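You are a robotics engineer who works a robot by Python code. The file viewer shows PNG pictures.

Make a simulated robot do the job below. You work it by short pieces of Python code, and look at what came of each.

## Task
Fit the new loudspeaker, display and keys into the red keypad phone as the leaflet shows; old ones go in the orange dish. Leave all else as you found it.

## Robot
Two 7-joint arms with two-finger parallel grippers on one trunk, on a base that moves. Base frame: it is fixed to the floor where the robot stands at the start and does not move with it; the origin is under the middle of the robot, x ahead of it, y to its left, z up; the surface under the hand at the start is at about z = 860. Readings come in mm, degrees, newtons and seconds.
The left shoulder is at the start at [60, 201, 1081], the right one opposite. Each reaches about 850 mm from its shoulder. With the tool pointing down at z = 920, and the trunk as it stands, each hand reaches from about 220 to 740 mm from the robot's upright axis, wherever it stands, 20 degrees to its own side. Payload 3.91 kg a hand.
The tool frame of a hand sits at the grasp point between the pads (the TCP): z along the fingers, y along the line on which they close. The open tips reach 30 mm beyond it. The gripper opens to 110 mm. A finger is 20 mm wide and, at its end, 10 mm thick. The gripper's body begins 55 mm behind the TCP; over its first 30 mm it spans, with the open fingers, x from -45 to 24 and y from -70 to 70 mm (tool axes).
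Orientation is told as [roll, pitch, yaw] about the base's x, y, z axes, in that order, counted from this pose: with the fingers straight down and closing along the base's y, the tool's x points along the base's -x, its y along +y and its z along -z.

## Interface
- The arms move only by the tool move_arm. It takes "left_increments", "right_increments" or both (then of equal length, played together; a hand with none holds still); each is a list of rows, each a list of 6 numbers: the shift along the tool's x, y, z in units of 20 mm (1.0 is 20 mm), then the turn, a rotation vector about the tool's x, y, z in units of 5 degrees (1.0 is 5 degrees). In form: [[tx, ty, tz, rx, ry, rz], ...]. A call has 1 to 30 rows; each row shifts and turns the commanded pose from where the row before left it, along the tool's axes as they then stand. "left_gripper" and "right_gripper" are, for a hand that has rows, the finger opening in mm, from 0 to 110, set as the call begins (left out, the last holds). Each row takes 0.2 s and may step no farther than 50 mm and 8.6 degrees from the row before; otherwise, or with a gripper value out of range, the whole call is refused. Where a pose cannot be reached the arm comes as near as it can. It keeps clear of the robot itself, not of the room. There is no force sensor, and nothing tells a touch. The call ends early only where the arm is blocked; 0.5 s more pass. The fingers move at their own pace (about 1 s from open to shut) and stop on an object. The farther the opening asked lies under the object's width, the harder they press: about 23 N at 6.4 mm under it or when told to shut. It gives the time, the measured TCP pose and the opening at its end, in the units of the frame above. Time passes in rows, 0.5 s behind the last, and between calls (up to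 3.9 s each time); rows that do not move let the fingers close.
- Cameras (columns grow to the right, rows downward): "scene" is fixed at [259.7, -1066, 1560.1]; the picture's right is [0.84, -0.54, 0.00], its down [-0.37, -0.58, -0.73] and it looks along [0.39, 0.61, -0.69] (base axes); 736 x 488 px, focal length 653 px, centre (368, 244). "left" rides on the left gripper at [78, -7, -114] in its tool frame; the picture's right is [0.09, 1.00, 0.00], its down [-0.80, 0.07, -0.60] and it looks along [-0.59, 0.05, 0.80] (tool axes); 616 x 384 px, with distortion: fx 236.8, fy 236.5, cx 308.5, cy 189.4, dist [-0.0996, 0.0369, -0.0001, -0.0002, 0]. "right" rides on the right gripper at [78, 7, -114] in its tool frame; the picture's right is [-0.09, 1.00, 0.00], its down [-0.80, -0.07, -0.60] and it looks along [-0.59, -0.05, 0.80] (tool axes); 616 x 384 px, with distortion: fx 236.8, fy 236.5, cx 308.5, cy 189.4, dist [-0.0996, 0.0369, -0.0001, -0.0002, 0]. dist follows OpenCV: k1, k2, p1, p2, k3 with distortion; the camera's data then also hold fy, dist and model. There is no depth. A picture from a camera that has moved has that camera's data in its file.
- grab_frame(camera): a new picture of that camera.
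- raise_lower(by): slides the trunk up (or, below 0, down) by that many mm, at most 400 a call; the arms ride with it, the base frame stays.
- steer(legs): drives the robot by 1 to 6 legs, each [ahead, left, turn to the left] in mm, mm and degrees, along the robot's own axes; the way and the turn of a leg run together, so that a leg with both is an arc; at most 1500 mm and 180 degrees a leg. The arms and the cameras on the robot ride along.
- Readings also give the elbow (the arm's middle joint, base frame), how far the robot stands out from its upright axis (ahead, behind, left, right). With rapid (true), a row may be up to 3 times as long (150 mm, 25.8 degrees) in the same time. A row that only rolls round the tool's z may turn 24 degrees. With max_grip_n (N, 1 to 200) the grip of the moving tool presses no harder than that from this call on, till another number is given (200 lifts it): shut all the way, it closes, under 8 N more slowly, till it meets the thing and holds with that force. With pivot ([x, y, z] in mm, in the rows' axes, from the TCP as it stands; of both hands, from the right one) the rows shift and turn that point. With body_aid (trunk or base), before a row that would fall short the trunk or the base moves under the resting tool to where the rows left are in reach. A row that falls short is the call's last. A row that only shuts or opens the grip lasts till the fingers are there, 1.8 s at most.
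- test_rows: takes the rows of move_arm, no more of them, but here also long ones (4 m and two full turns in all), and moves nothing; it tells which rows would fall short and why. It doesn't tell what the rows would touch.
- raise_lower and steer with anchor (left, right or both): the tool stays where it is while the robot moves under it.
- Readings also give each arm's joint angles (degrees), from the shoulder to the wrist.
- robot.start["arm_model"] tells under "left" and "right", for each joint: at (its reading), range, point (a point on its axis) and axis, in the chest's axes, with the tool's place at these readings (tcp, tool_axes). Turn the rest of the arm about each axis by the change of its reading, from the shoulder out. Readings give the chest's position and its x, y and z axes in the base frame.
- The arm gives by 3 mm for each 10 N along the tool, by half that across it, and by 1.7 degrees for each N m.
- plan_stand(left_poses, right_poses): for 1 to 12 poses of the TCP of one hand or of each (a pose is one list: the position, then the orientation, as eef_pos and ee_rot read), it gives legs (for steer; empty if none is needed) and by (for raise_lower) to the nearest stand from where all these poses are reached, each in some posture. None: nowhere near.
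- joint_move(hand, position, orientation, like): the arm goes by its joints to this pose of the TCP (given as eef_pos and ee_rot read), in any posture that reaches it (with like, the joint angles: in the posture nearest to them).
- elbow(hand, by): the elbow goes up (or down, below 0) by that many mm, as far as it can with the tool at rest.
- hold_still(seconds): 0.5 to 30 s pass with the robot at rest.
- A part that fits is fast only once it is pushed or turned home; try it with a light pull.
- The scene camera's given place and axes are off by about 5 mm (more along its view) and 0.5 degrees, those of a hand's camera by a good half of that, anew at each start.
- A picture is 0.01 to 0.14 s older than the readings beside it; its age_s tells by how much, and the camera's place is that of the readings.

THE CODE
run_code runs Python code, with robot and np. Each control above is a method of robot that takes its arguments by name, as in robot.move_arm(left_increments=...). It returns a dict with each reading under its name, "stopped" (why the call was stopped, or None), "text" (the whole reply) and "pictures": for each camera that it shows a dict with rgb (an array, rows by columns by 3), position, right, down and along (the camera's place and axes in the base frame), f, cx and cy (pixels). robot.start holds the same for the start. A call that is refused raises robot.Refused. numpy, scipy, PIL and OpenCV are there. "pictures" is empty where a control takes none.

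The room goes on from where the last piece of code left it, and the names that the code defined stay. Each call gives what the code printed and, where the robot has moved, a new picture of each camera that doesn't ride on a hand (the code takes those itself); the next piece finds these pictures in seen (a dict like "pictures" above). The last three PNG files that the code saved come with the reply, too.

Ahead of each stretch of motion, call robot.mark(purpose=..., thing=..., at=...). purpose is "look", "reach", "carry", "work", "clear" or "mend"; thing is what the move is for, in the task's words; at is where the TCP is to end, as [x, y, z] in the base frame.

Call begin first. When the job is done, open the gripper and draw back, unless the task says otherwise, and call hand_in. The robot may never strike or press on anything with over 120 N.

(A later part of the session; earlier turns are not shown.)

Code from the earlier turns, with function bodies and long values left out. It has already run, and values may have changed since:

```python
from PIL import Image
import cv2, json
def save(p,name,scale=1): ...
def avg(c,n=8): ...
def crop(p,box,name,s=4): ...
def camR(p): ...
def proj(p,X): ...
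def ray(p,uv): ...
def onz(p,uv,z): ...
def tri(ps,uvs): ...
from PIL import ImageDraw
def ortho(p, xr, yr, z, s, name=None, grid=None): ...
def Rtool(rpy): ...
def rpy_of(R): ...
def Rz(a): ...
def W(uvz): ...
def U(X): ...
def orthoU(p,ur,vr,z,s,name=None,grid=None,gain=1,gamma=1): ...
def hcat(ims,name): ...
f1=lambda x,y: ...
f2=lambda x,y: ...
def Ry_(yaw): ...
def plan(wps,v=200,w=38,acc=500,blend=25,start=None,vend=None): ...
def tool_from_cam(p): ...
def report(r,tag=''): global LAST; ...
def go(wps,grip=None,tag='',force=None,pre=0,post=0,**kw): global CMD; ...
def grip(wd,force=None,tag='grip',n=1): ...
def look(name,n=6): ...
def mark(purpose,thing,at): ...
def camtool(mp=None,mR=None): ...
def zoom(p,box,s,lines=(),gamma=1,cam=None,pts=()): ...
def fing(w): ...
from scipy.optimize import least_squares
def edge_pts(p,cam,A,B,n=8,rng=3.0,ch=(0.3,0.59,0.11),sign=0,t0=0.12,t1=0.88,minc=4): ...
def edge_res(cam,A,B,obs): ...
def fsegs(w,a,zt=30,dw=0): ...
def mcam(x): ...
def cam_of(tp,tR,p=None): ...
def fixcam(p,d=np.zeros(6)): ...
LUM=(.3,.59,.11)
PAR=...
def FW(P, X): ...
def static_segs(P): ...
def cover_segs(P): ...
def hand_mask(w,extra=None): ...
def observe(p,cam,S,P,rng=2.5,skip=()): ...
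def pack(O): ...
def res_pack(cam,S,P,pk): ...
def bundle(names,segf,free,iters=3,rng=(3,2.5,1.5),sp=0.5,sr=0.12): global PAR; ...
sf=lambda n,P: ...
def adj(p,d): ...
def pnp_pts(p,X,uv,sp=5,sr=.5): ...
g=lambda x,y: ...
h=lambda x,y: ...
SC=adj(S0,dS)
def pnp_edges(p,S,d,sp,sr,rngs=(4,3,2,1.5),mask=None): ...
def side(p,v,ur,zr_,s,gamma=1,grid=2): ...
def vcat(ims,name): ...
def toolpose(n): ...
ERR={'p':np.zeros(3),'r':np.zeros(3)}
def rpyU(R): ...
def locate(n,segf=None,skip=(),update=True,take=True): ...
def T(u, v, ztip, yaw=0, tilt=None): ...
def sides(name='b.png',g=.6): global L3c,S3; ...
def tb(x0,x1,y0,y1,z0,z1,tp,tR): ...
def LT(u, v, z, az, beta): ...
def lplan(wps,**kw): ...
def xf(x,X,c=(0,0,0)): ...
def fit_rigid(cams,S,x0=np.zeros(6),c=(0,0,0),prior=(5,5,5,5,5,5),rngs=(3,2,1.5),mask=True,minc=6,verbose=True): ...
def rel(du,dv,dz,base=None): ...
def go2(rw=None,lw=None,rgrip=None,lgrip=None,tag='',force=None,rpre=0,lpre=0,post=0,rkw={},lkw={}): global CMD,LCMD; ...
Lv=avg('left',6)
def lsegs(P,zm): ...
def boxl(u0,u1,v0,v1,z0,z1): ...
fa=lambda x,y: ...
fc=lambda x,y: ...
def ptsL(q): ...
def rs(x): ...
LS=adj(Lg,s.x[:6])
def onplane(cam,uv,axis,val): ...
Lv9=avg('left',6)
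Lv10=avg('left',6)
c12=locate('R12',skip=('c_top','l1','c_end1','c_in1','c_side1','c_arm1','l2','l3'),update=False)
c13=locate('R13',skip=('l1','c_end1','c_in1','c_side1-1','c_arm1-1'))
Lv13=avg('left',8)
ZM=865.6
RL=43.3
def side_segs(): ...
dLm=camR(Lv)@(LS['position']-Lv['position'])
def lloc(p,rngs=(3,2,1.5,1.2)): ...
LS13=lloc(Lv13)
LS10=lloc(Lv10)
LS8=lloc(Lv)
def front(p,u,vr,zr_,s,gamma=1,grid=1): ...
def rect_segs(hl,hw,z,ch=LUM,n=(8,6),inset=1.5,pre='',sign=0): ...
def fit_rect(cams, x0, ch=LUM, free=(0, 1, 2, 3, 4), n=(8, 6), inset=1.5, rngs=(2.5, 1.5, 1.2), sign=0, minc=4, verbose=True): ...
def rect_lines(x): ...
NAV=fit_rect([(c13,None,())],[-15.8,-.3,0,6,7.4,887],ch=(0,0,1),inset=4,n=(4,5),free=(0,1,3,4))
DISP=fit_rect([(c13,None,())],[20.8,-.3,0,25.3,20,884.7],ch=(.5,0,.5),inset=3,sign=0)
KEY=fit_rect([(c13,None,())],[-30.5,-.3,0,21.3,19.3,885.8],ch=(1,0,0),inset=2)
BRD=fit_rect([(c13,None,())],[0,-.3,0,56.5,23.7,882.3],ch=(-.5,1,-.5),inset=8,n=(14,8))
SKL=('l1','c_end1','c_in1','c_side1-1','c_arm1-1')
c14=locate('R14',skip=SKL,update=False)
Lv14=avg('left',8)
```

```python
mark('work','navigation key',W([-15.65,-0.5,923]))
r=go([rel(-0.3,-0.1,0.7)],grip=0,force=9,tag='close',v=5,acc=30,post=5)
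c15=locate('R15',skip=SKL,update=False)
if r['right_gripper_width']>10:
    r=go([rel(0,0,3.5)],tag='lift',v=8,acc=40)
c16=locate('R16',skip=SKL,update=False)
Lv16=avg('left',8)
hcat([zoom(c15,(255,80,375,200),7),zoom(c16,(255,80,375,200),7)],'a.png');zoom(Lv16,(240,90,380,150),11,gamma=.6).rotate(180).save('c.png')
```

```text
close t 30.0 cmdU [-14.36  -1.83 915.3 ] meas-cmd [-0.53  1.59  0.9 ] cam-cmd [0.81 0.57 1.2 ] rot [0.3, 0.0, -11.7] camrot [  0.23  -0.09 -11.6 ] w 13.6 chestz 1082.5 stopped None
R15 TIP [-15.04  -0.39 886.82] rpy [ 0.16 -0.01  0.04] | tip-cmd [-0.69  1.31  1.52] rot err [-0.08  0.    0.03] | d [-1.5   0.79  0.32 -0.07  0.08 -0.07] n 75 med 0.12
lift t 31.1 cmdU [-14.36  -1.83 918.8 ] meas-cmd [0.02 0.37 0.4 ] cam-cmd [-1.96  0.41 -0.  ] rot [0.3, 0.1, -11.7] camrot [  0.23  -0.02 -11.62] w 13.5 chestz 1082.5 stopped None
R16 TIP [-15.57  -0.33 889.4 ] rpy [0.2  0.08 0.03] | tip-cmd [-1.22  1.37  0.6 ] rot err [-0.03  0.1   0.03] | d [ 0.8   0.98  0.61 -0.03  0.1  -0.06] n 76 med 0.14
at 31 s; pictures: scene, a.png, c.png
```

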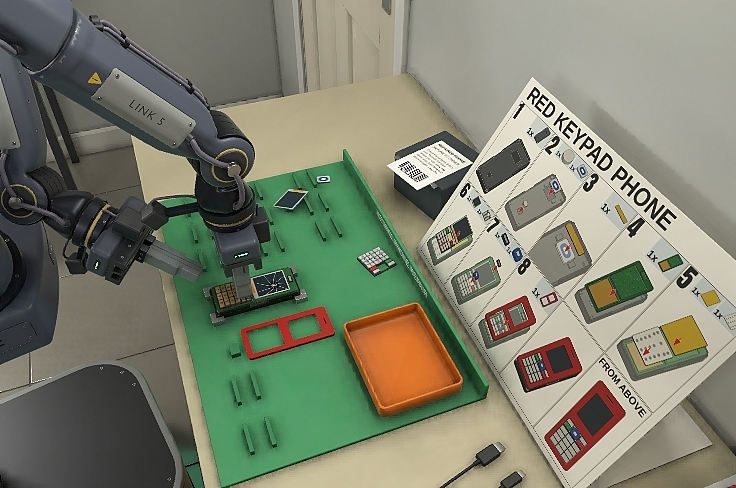

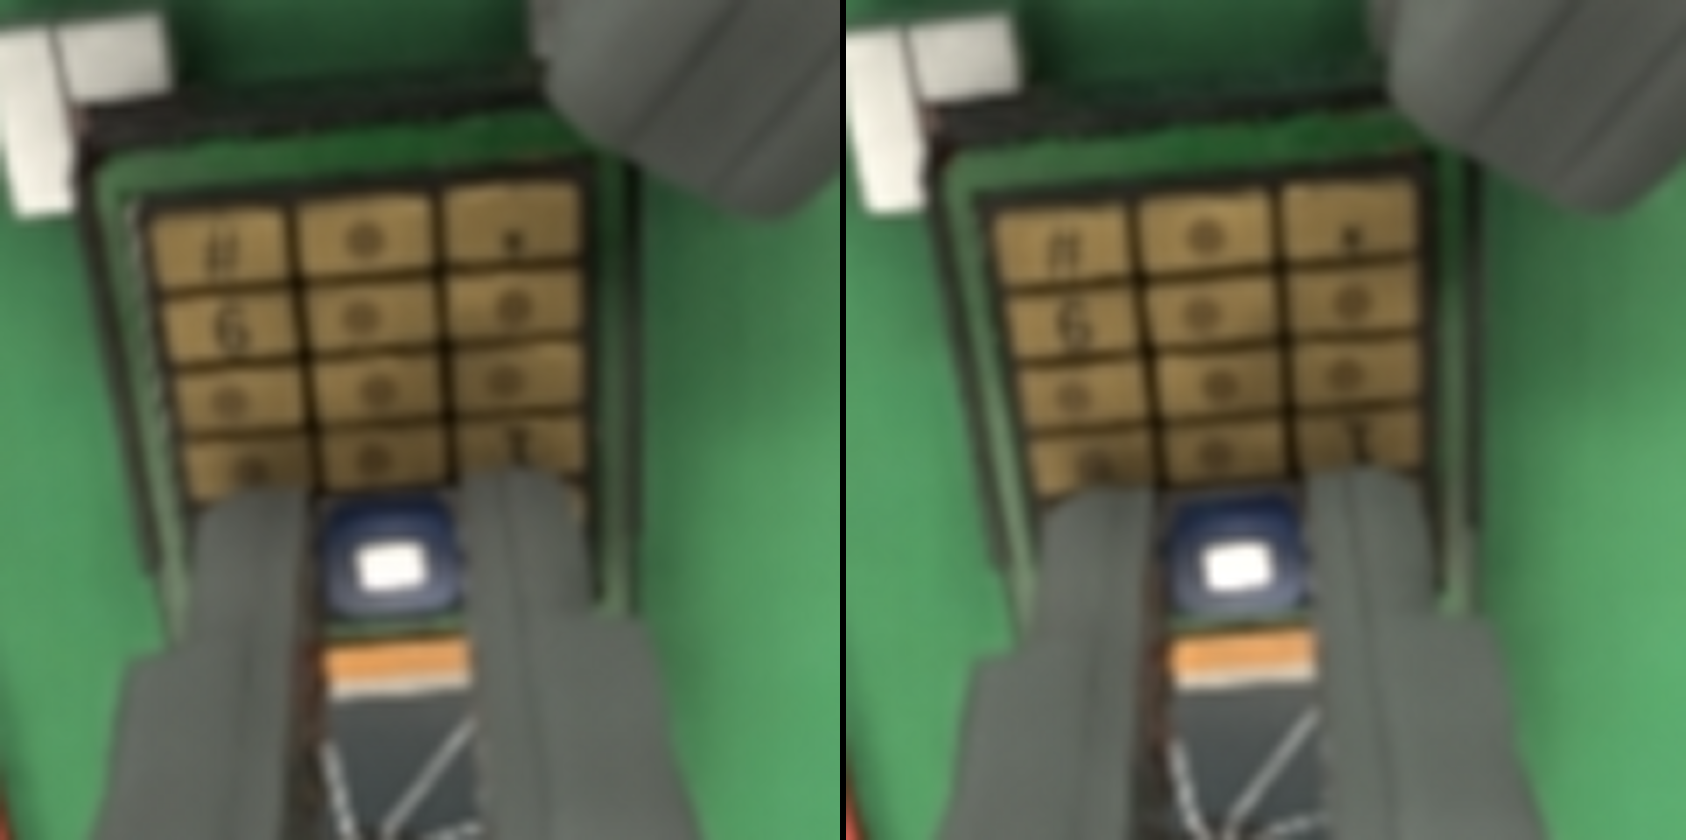

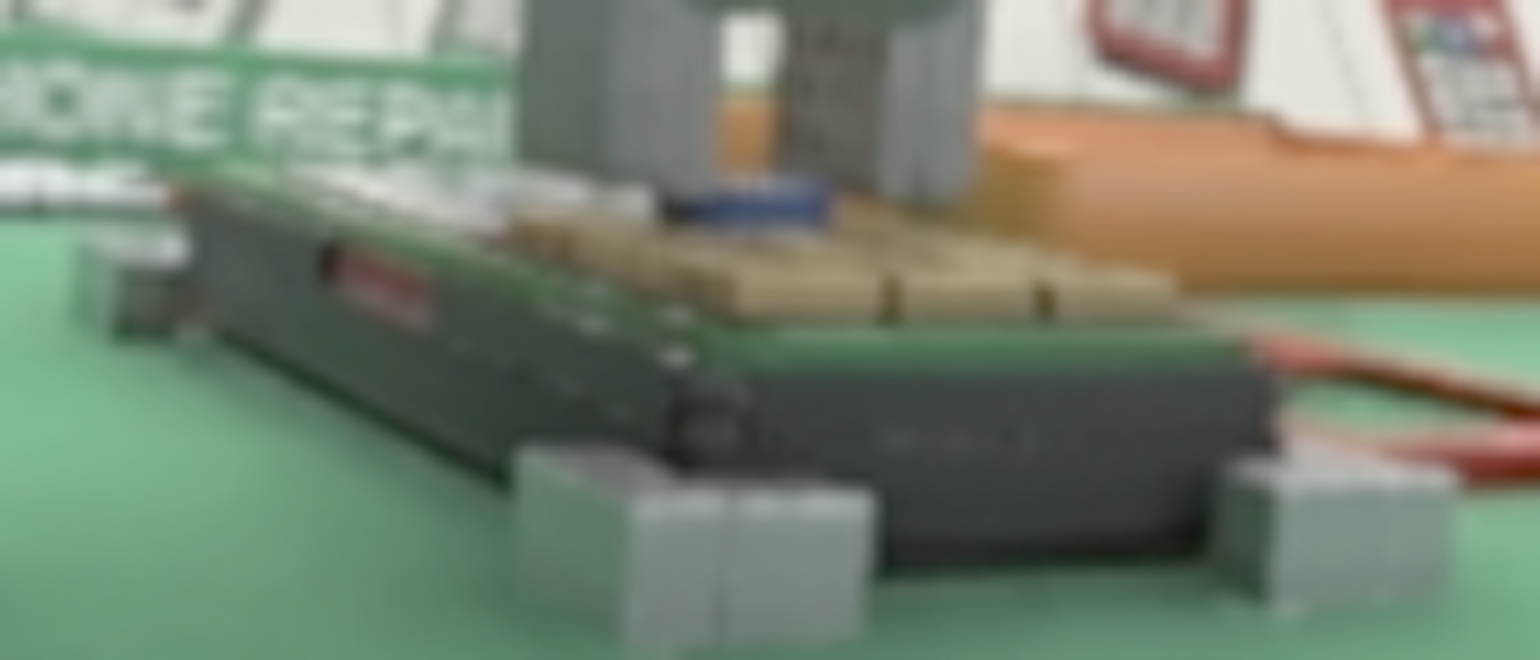

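```python
NAVP=(92,12)
mark('carry','navigation key',W([NAVP[0],NAVP[1],901]))
r=go([rel(0,0,7.5)],tag='lift',v=30,acc=100)
c17=locate('R17',skip=SKL)
Lv17=avg('left',8);LS17=lloc(Lv17)
zoom(c17,(255,80,375,200),7).save('a.png');front(LS17,-21.5,(-20,20),(880,902),25,.7).save('c.png')
```

```text
lift t 32.3 cmdU [-14.36  -1.83 926.3 ] meas-cmd [-1.27  0.21  0.  ] cam-cmd [-0.89  0.9  -0.29] rot [0.4, 0.1, -11.7] camrot [  0.32  -0.11 -11.52] w 13.5 chestz 1082.5 stopped None
R17 TIP [-15.21  -0.47 896.88] rpy [ 0.23 -0.05  0.09] | tip-cmd [-0.86  1.23  0.58] rot err [-0.01 -0.03  0.08] | d [ 0.02  0.33  0.87 -0.09  0.05 -0.1 ] n 78 med 0.12
[-1.08 -0.64 -0.45  0.06 -0.25  0.08] 86 0.13
at 32 s; pictures: scene, a.png, c.png
```

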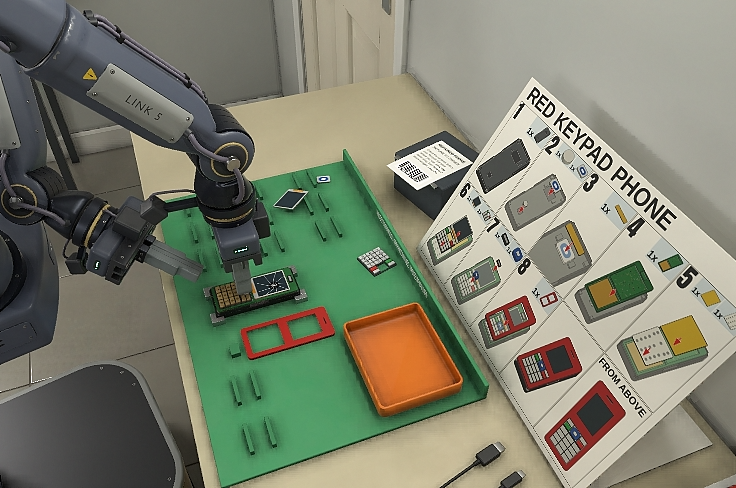

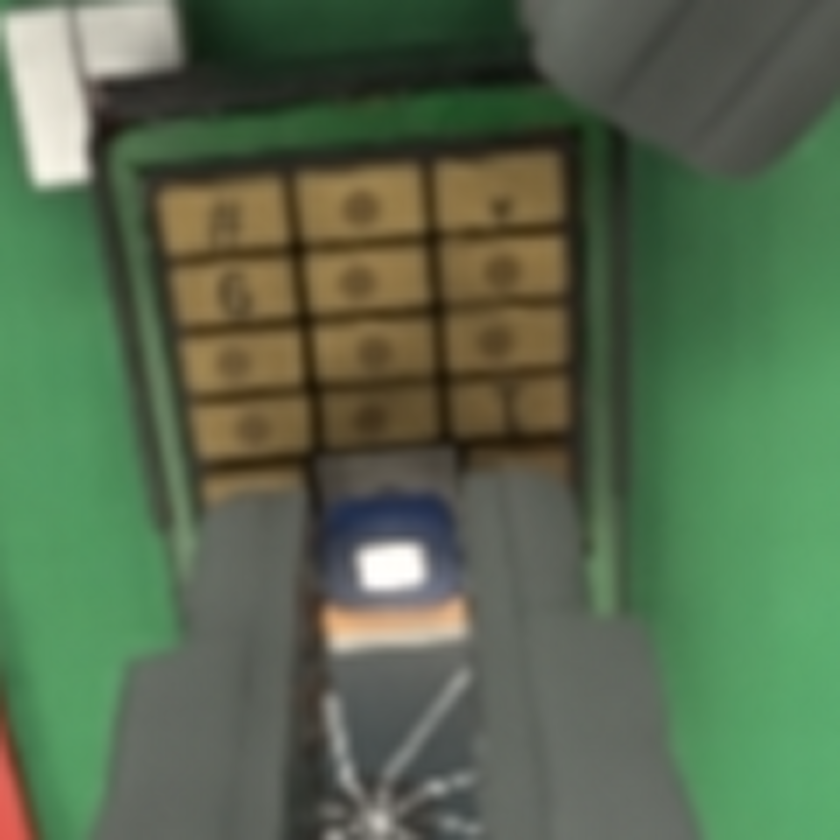

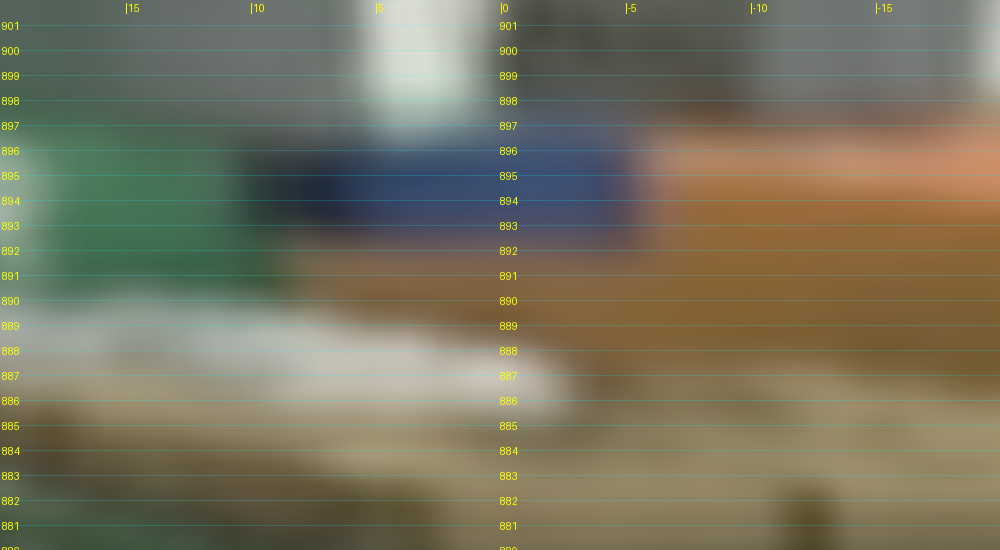

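```python
ERR['p']=np.array([-1.0,1.3,0.9]);ERR['r']=np.array([-0.1,0.05,0])
r=go([T(NAVP[0]-4,NAVP[1],897),T(NAVP[0],NAVP[1],870.2)],tag='nav down',v=130,acc=300,vend=70,blend=14)
c18=locate('R18',skip=('l1','c_end','c_in','c_side1-1','c_arm1-1'),update=False)
save(c18,'a.png',2)
```

```text
nav down t 34.8 cmdU [ 92.97  10.65 899.3 ] meas-cmd [-0.37  0.16  1.4 ] cam-cmd [-1.36  2.26  1.45] rot [0.3, 0.1, -11.7] camrot [  0.3    0.01 -11.56] w 13.5 chestz 1082.5 stopped None
R18 TIP [ 92.06  12.15 870.67] rpy [ 0.16 -0.05  0.02] | tip-cmd [-0.94  1.45  1.37] rot err [ 0.06 -0.    0.02] | d [ 0.42 -0.84 -0.08 -0.13 -0.06 -0.13] n 68 med 0.13
at 35 s; pictures: scene, a.png
```

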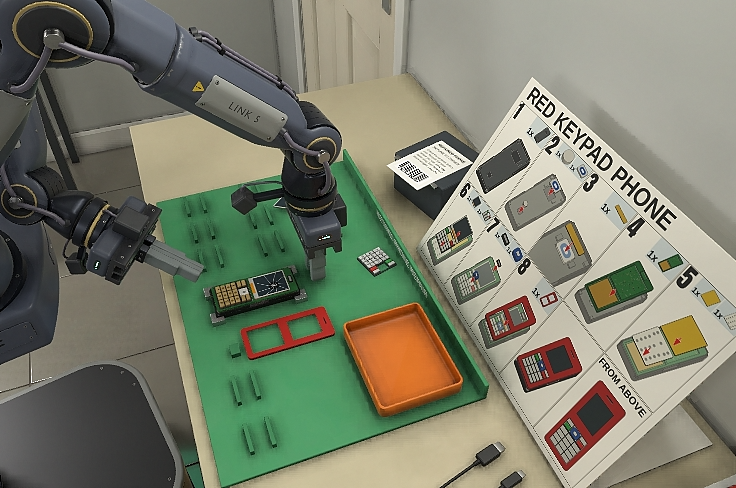

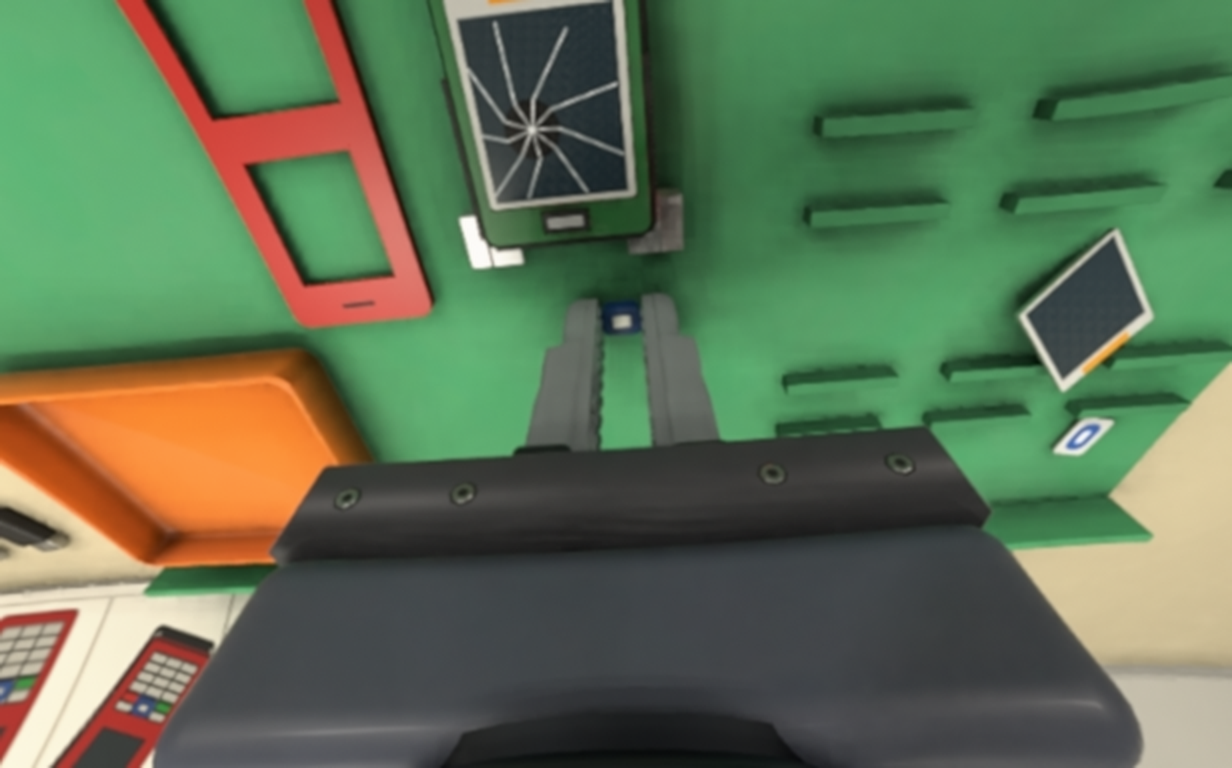

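```python
mark('clear','navigation key',W([NAVP[0],NAVP[1],925]))
r=go([rel(0,0,-0.2)],grip=45,tag='release',v=5,acc=20,post=1)
c19=locate('R19',skip=('l1','c_end','c_in','c_side1-1','c_arm1-1'),update=False)
mark('reach','old display',W([20.7,-0.5,913]))
ERR['p']=np.array([-0.9,1.2,0.9])
r=go([T(NAVP[0]-3,NAVP[1],900),T(20.7,-0.5,900),T(20.7,-0.5,883.2)],tag='at display',v=140,acc=400,vend=60,blend=12)
c20=locate('R20',skip=SKL,update=False)
DISP=fit_rect([(c20,45,())],DISP,ch=(.5,0,.5),inset=3)
Lv20=avg('left',8)
hcat([zoom(c20,(235,10,395,230),5,gamma=.8),zoom(c19,(260,110,360,200),6)],'a.png');zoom(Lv20,(240,90,400,150),10,gamma=.6).rotate(180).save('c.png')
```

```text
release t 36.0 cmdU [ 92.97  10.65 899.1 ] meas-cmd [-0.93  1.88 -0.5 ] cam-cmd [-0.29  0.39 -0.64] rot [0.3, 0.3, -11.6] camrot [  0.24   0.01 -11.59] w 45.3 chestz 1082.5 stopped None
R19 TIP [ 92.25  11.97 869.73] rpy [ 0.18 -0.05  0.03] | tip-cmd [-0.75  1.27  0.63] rot err [ 0.08 -0.    0.03] | d [-0.47  0.85  1.27 -0.07 -0.06 -0.09] n 67 med 0.12
at display t 38.4 cmdU [ 21.57  -1.75 912.3 ] meas-cmd [-0.63  1.08  1.5 ] cam-cmd [-0.08  2.38  0.9 ] rot [0.3, 0.3, -11.6] camrot [  0.27   0.12 -11.62] w 45.4 chestz 1082.6 stopped None
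R20 TIP [ 20.56  -0.2  883.61] rpy [0.19 0.1  0.06] | tip-cmd [-1.04  1.5   1.31] rot err [0.09 0.16 0.06] | d [-0.88 -0.93  0.41 -0.08 -0.02 -0.03] n 76 med 0.13
rect u,v,yaw,hl,hw,z [ 20.59  -0.24  -0.    25.27  19.95 884.7 ] sd [0.07 0.06 0.16 0.07 0.06]
    {'L': (7, 0.01), 'R': (4, 0.01), 'F': (6, 0.01), 'N': (6, 0.04)}
at 38 s; pictures: scene, a.png, c.png
```

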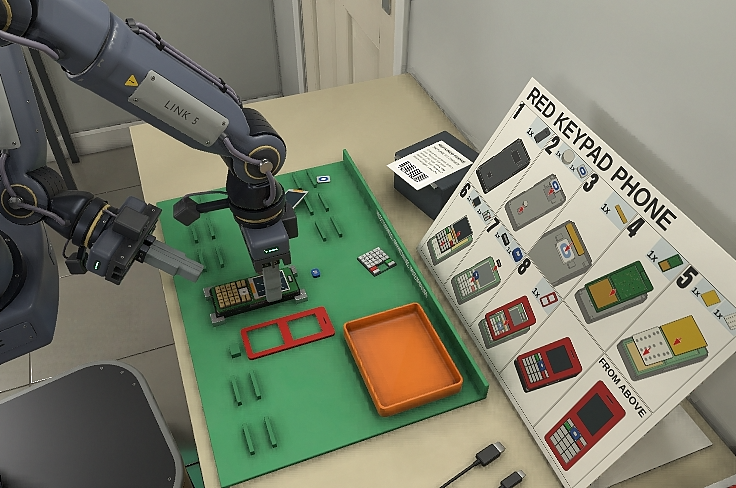

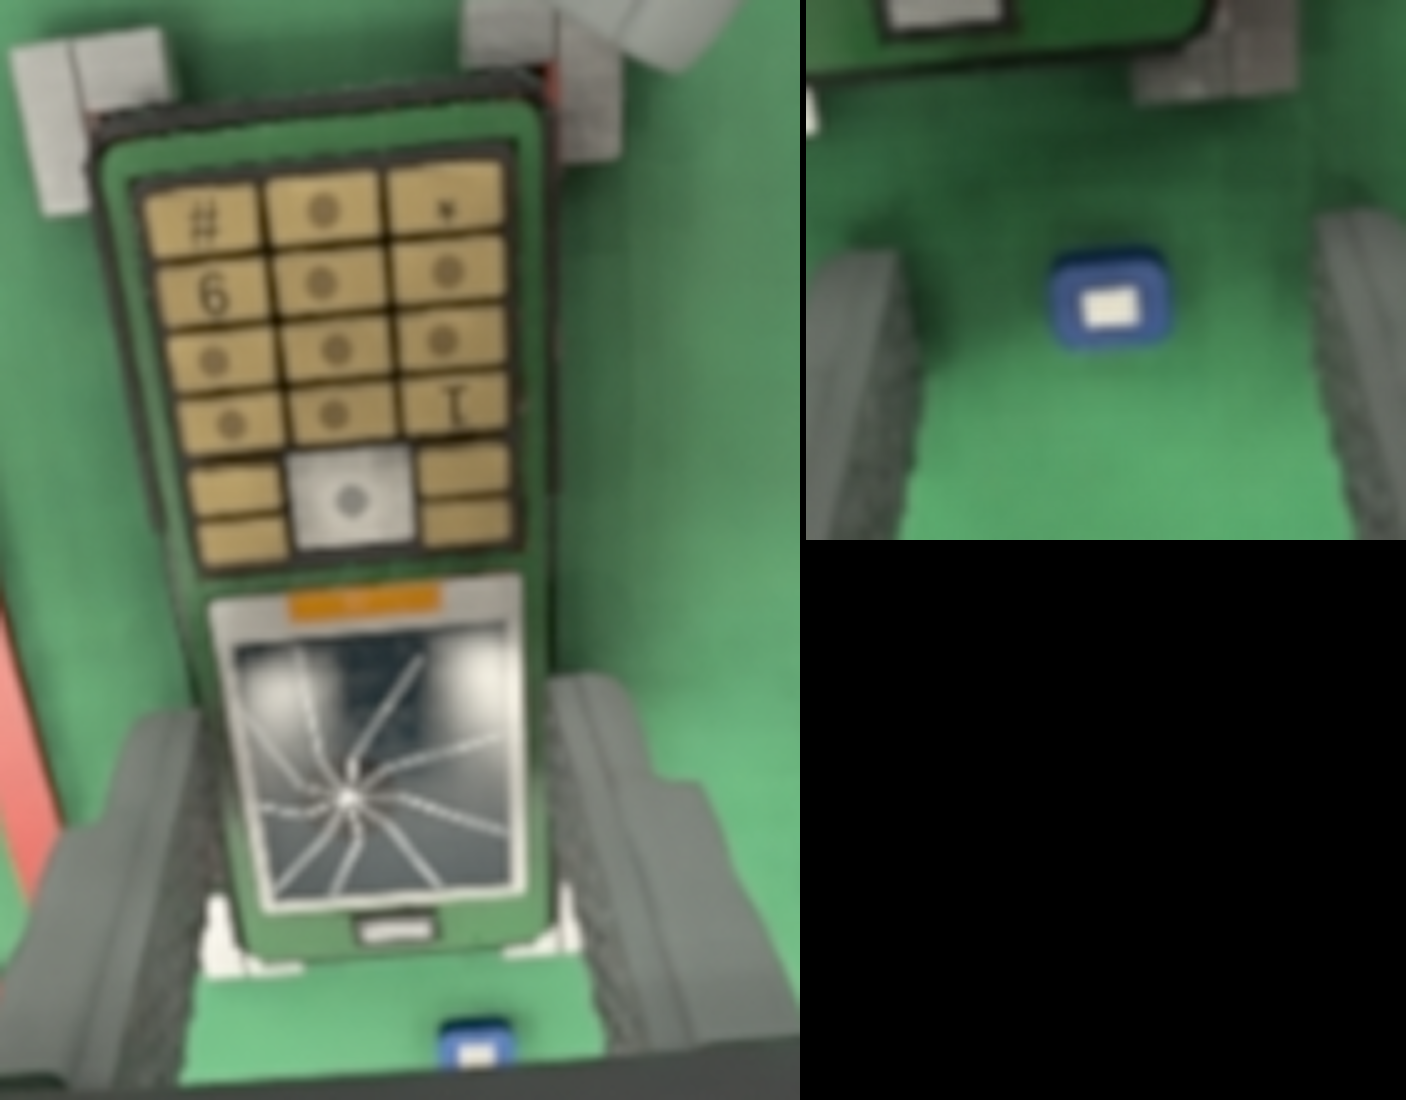

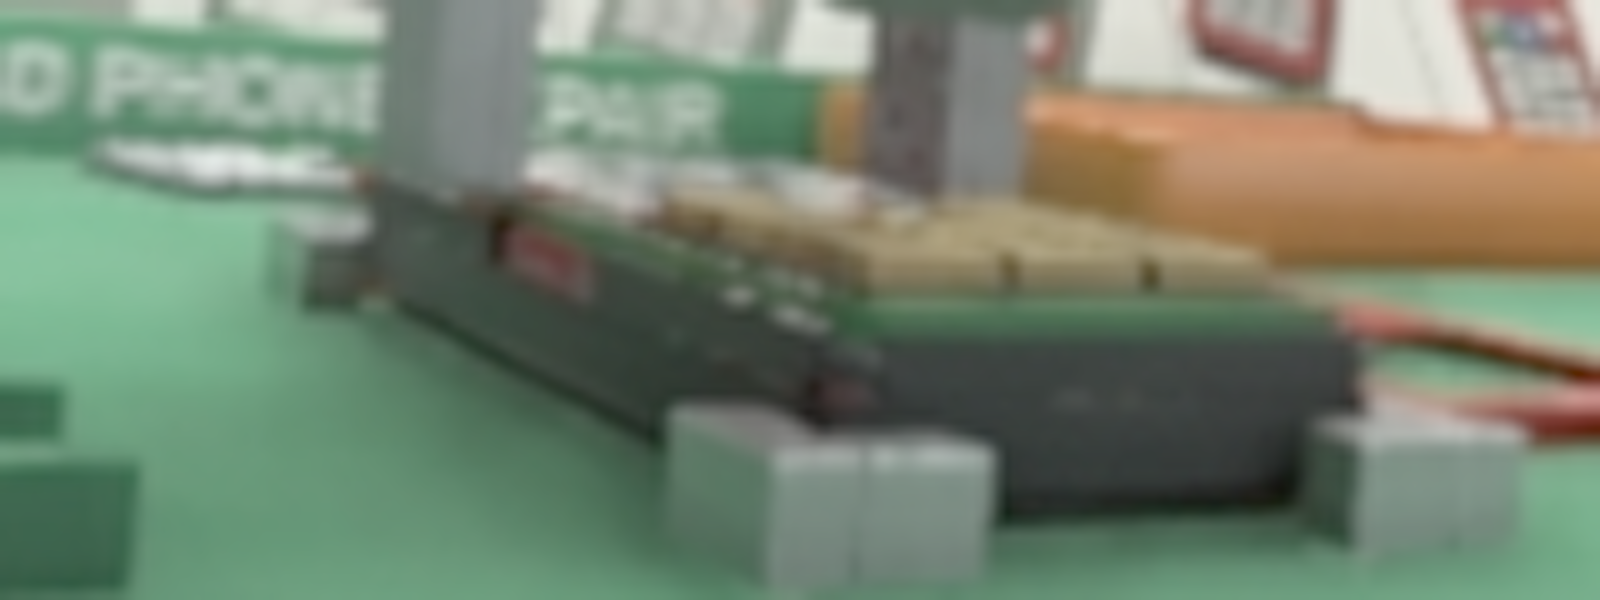

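```python
mark('work','old display',W([20.6,-0.3,917]))
r=go([rel(0,0,0.4)],grip=0,force=10,tag='close',v=5,acc=30,post=5)
c21=locate('R21',skip=SKL,update=False)
if r['right_gripper_width']>36:
    r=go([rel(0,0,3)],tag='lift',v=8,acc=40)
c22=locate('R22',skip=SKL,update=False)
Lv22=avg('left',8)
hcat([zoom(c21,(235,10,395,230),5,gamma=.8),zoom(c22,(235,10,395,230),5,gamma=.8)],'a.png');zoom(Lv22,(240,90,400,150),10,gamma=.6).rotate(180).save('c.png')
```

```text
close t 40.6 cmdU [ 21.57  -1.75 912.7 ] meas-cmd [-0.51  1.    1.2 ] cam-cmd [0.13 2.26 0.59] rot [0.2, 0.2, -11.7] camrot [  0.22   0.07 -11.66] w 39.3 chestz 1082.5 stopped None
R21 TIP [ 20.78  -0.33 883.66] rpy [0.18 0.12 0.01] | tip-cmd [-0.82  1.37  0.96] rot err [0.08 0.17 0.01] | d [-0.87 -0.93  0.37 -0.04  0.05 -0.04] n 75 med 0.11
lift t 41.4 cmdU [ 21.57  -1.75 915.7 ] meas-cmd [-0.46  1.22 -0.2 ] cam-cmd [-0.4   0.78 -0.47] rot [0.2, 0.2, -11.7] camrot [  0.22   0.03 -11.59] w 39.3 chestz 1082.5 stopped None
R22 TIP [ 20.92  -0.84 885.73] rpy [ 0.18  0.04 -0.03] | tip-cmd [-0.68  0.86  0.03] rot err [ 0.08  0.09 -0.03] | d [-0.23  0.04  0.5  -0.04  0.   -0.14] n 74 med 0.09
at 41 s; pictures: scene, a.png, c.png
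```

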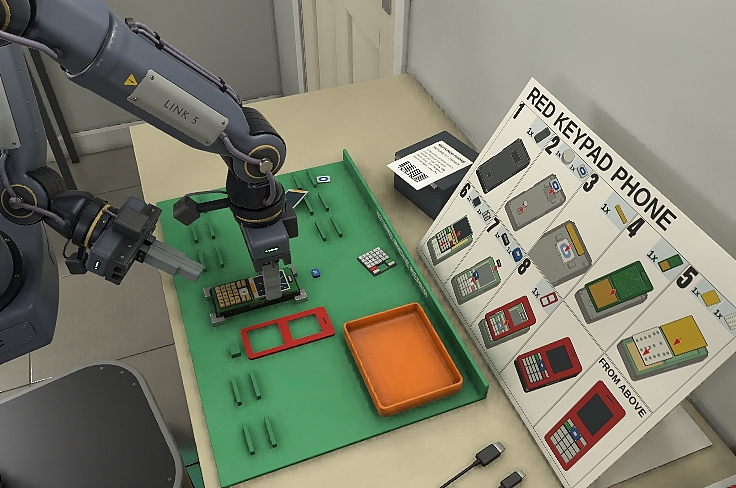

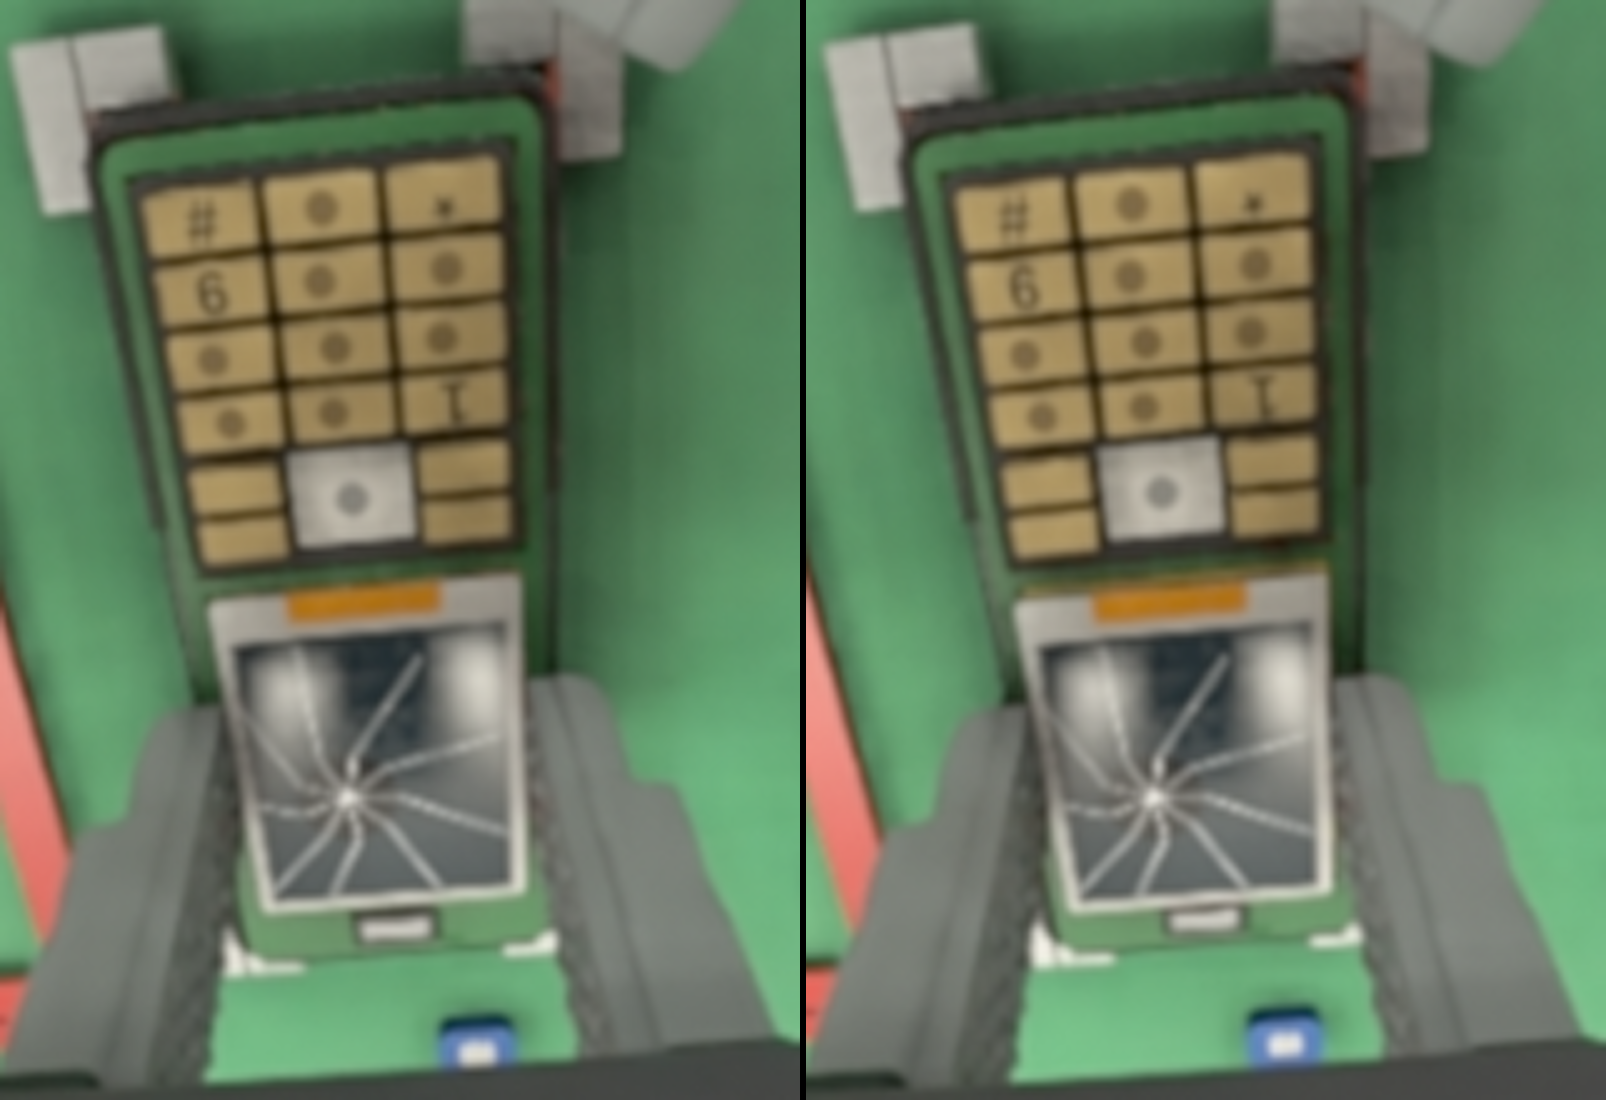

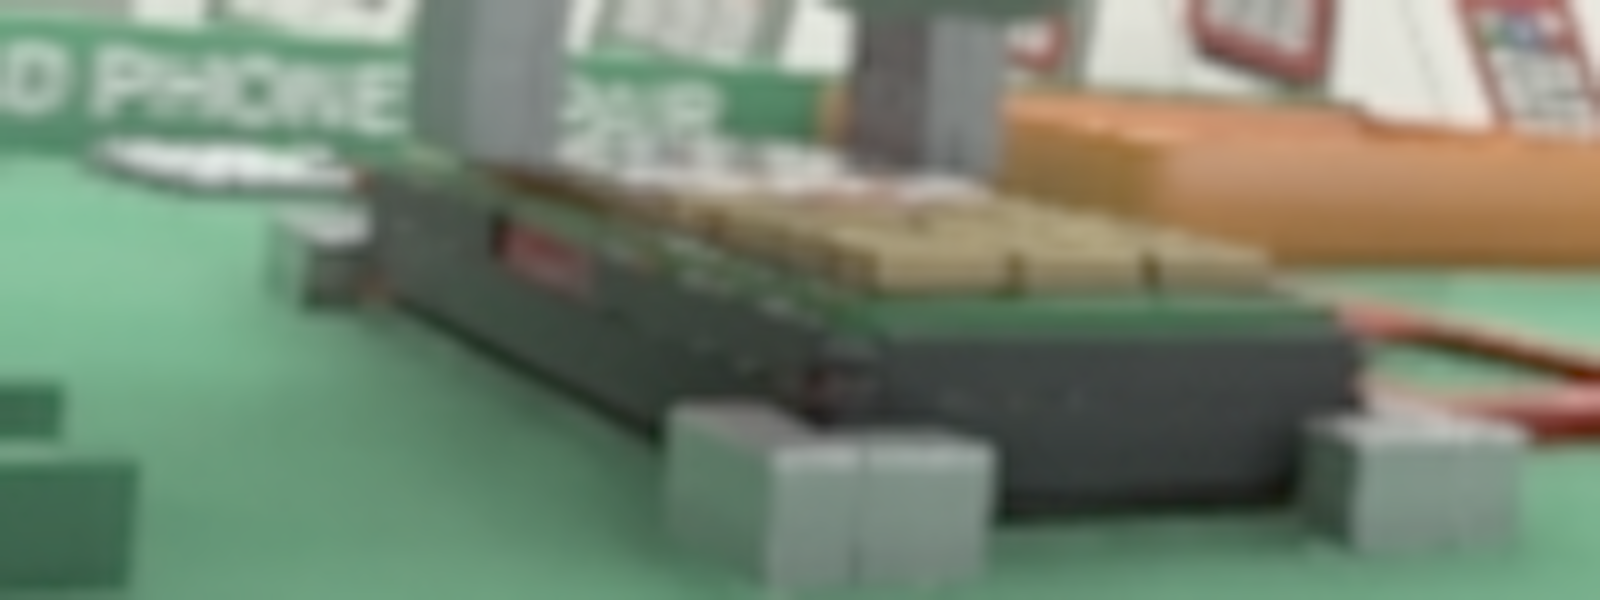

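```python
hcat([orthoU(SC,(70,230),(-270,-80),z,4,grid=10) for z in (884,)]+[orthoU(c19,(70,230),(-270,-80),884,4,grid=10)],'a.png')
hcat([orthoU(SC,(70,230),(-270,-80),868,4,grid=10),orthoU(c19,(70,230),(-270,-80),868,4,grid=10)],'b.png')
front(LS17,95,(-260,-90),(860,895),8,.8,grid=2).save('c.png')
```

```text
at 41 s; pictures: a.png, b.png, c.png
```

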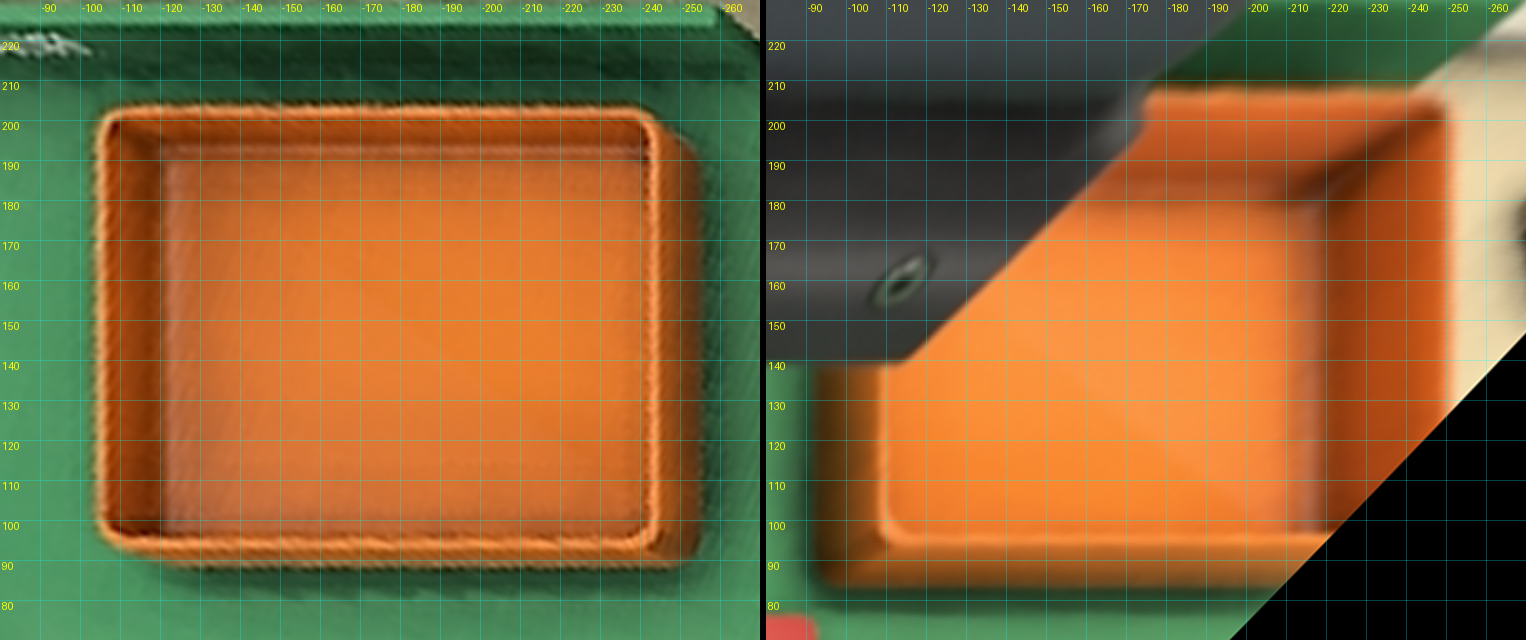

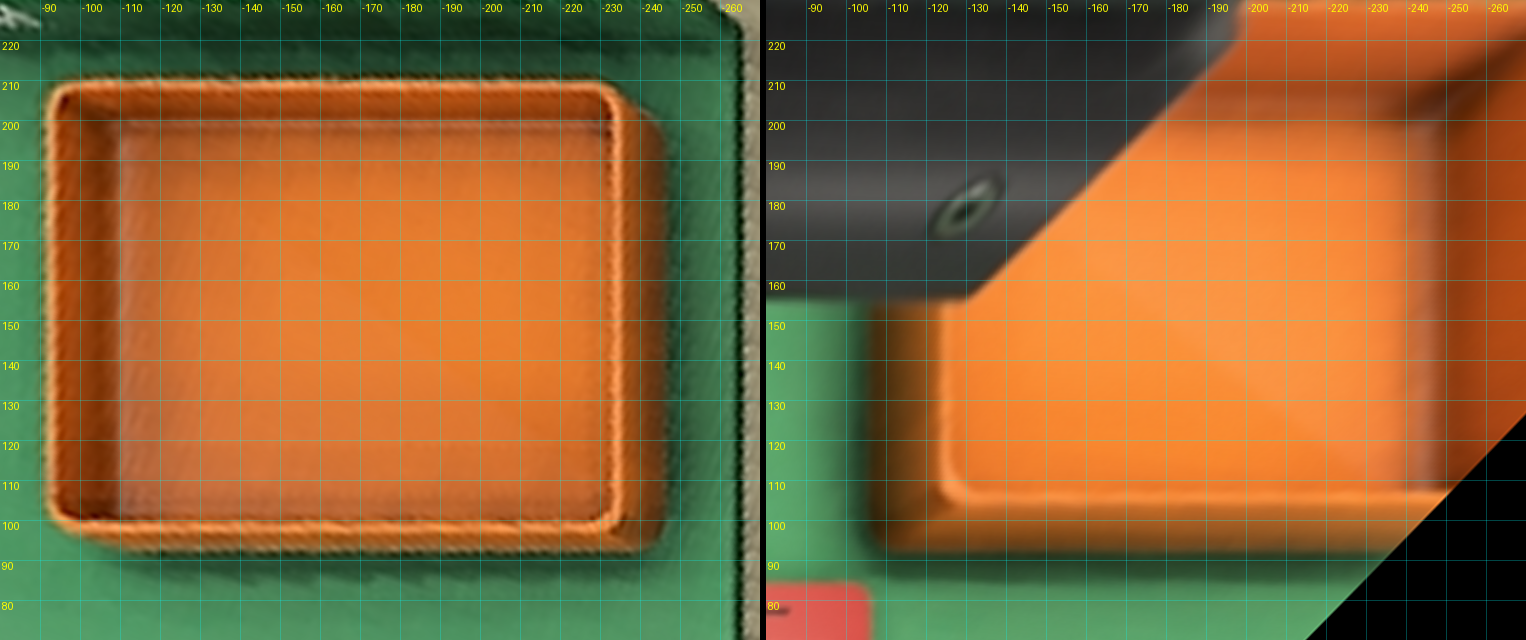

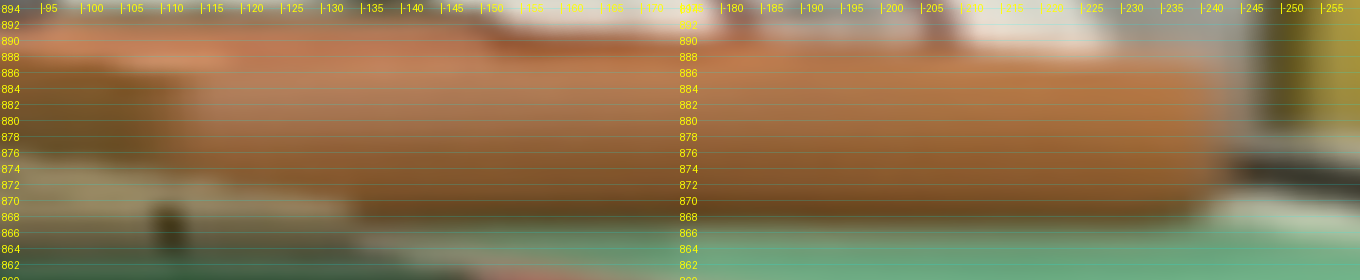

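```python
ERR['p']=np.array([-0.9,1.2,0.6])
mark('carry','old display',W([132,-203,900]))
r=go([T(20.7,-0.5,906),T(132,-203,906),T(132,-203,870.0)],tag='in dish',v=200,acc=400,vend=90,blend=16)
c23=look('R23');save(c23,'a.png',2)
```

```text
in dish t 44.6 cmdU [ 132.87 -204.25  899.4 ] meas-cmd [-0.15 -0.18  0.3 ] cam-cmd [-0.68  0.74  1.8 ] rot [0.2, 0.2, -11.7] camrot [  0.24  -0.02 -11.65] w 39.3 chestz 1082.6 stopped None
at 45 s; pictures: scene, a.png
```

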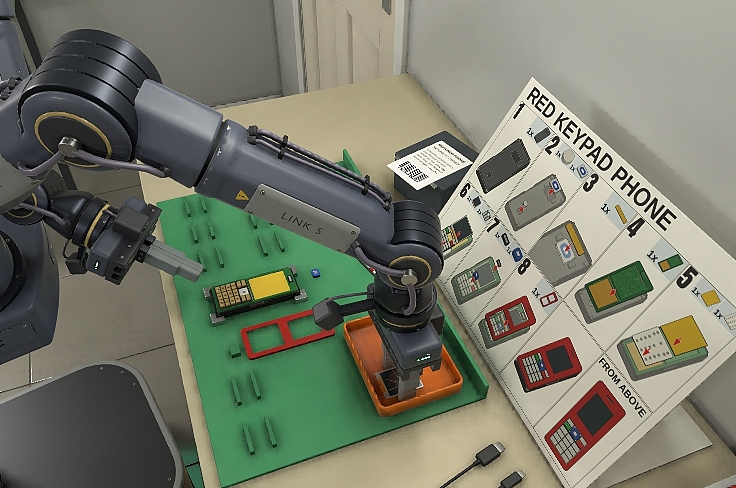

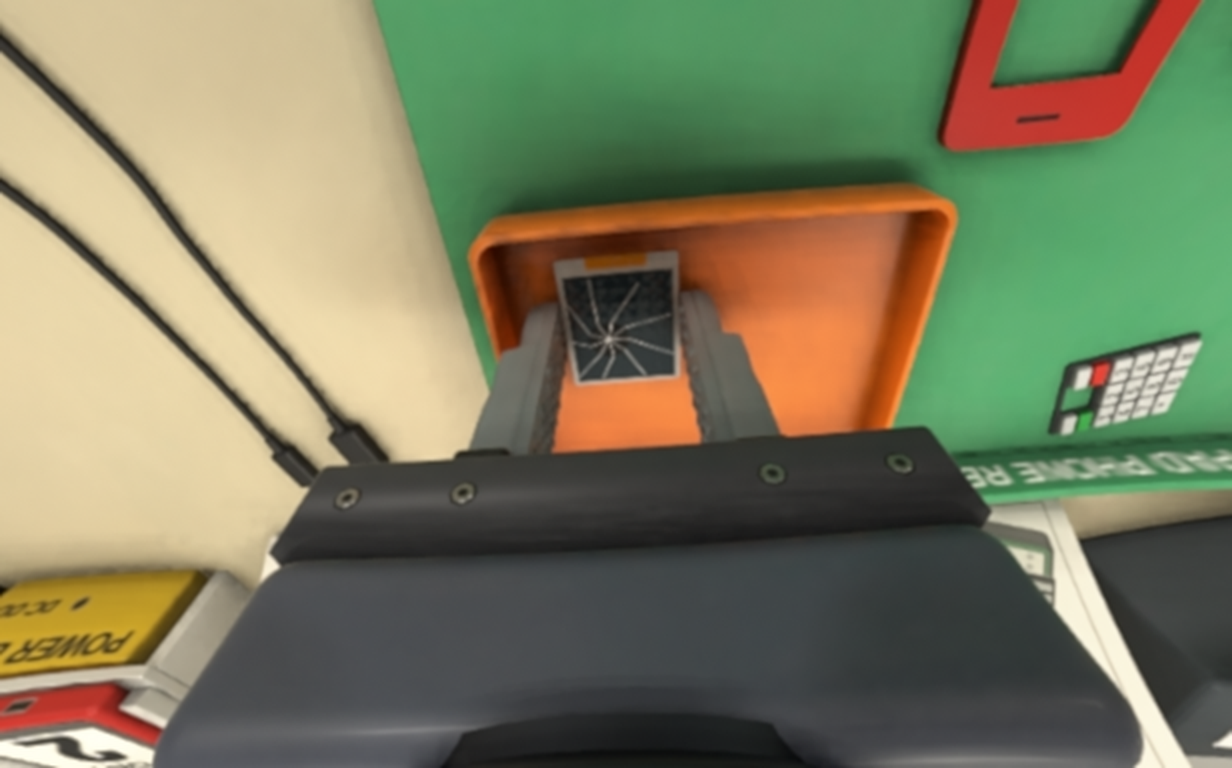

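```python
mark('clear','old display',W([132,-203,935]))
r=go([rel(0,0,-0.2)],grip=46,tag='release',v=5,acc=20,post=0)
c24=look('R24')
mark('reach','old keys',W([-30.3,-0.4,913.6]))
ERR['p']=np.array([-1.2,1.25,0.8])
wp=[T(132,-203,908),T(-30.3,-0.4,906),T(-30.3,-0.4,883.6)]
rows,_=plan(wp,v=200,acc=400,vend=70,blend=14);print(robot.test_rows(right_increments=rows)['text'])
r=go(wp,tag='at keys',v=200,acc=400,vend=70,blend=14)
c25=locate('R25',skip=SKL,update=False)
KEY=fit_rect([(c25,46,())],[-30.5,-.3,0,20.9,19,886.15],ch=(1,0,0),inset=2)
hcat([zoom(c25,(235,70,395,230),6,gamma=.8),zoom(c24,(240,100,380,220),5)],'a.png')
```

```text
release t 45.6 cmdU [ 132.87 -204.25  899.2 ] meas-cmd [-0.15  0.33  0.1 ] cam-cmd [-0.71  1.26  1.67] rot [0.2, 0.2, -11.6] camrot [  0.27  -0.   -11.62] w 46.7 chestz 1082.5 stopped None
every row is in reach
at keys t 49.0 cmdU [-29.13  -1.7  912.8 ] meas-cmd [-0.94  0.77  0.7 ] cam-cmd [ 0.49  0.53 -0.84] rot [0.2, 0.3, -11.7] camrot [  0.34   0.07 -11.55] w 46.7 chestz 1082.2 stopped None
R25 TIP [-29.17  -0.2  883.55] rpy [0.2  0.09 0.01] | tip-cmd [-0.07  1.45  0.75] rot err [0.1  0.14 0.01] | d [-0.48  0.86  1.59 -0.14  0.02 -0.15] n 65 med 0.13
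rect u,v,yaw,hl,hw,z [-31.16  -0.65   0.18  21.04  18.84 886.15] sd [0.07 0.05 0.19 0.07 0.05]
    {'L': (8, -0.05), 'R': (8, -0.09), 'F': (4, 0.02), 'N': (6, 0.01)}
at 49 s; pictures: scene, a.png
```

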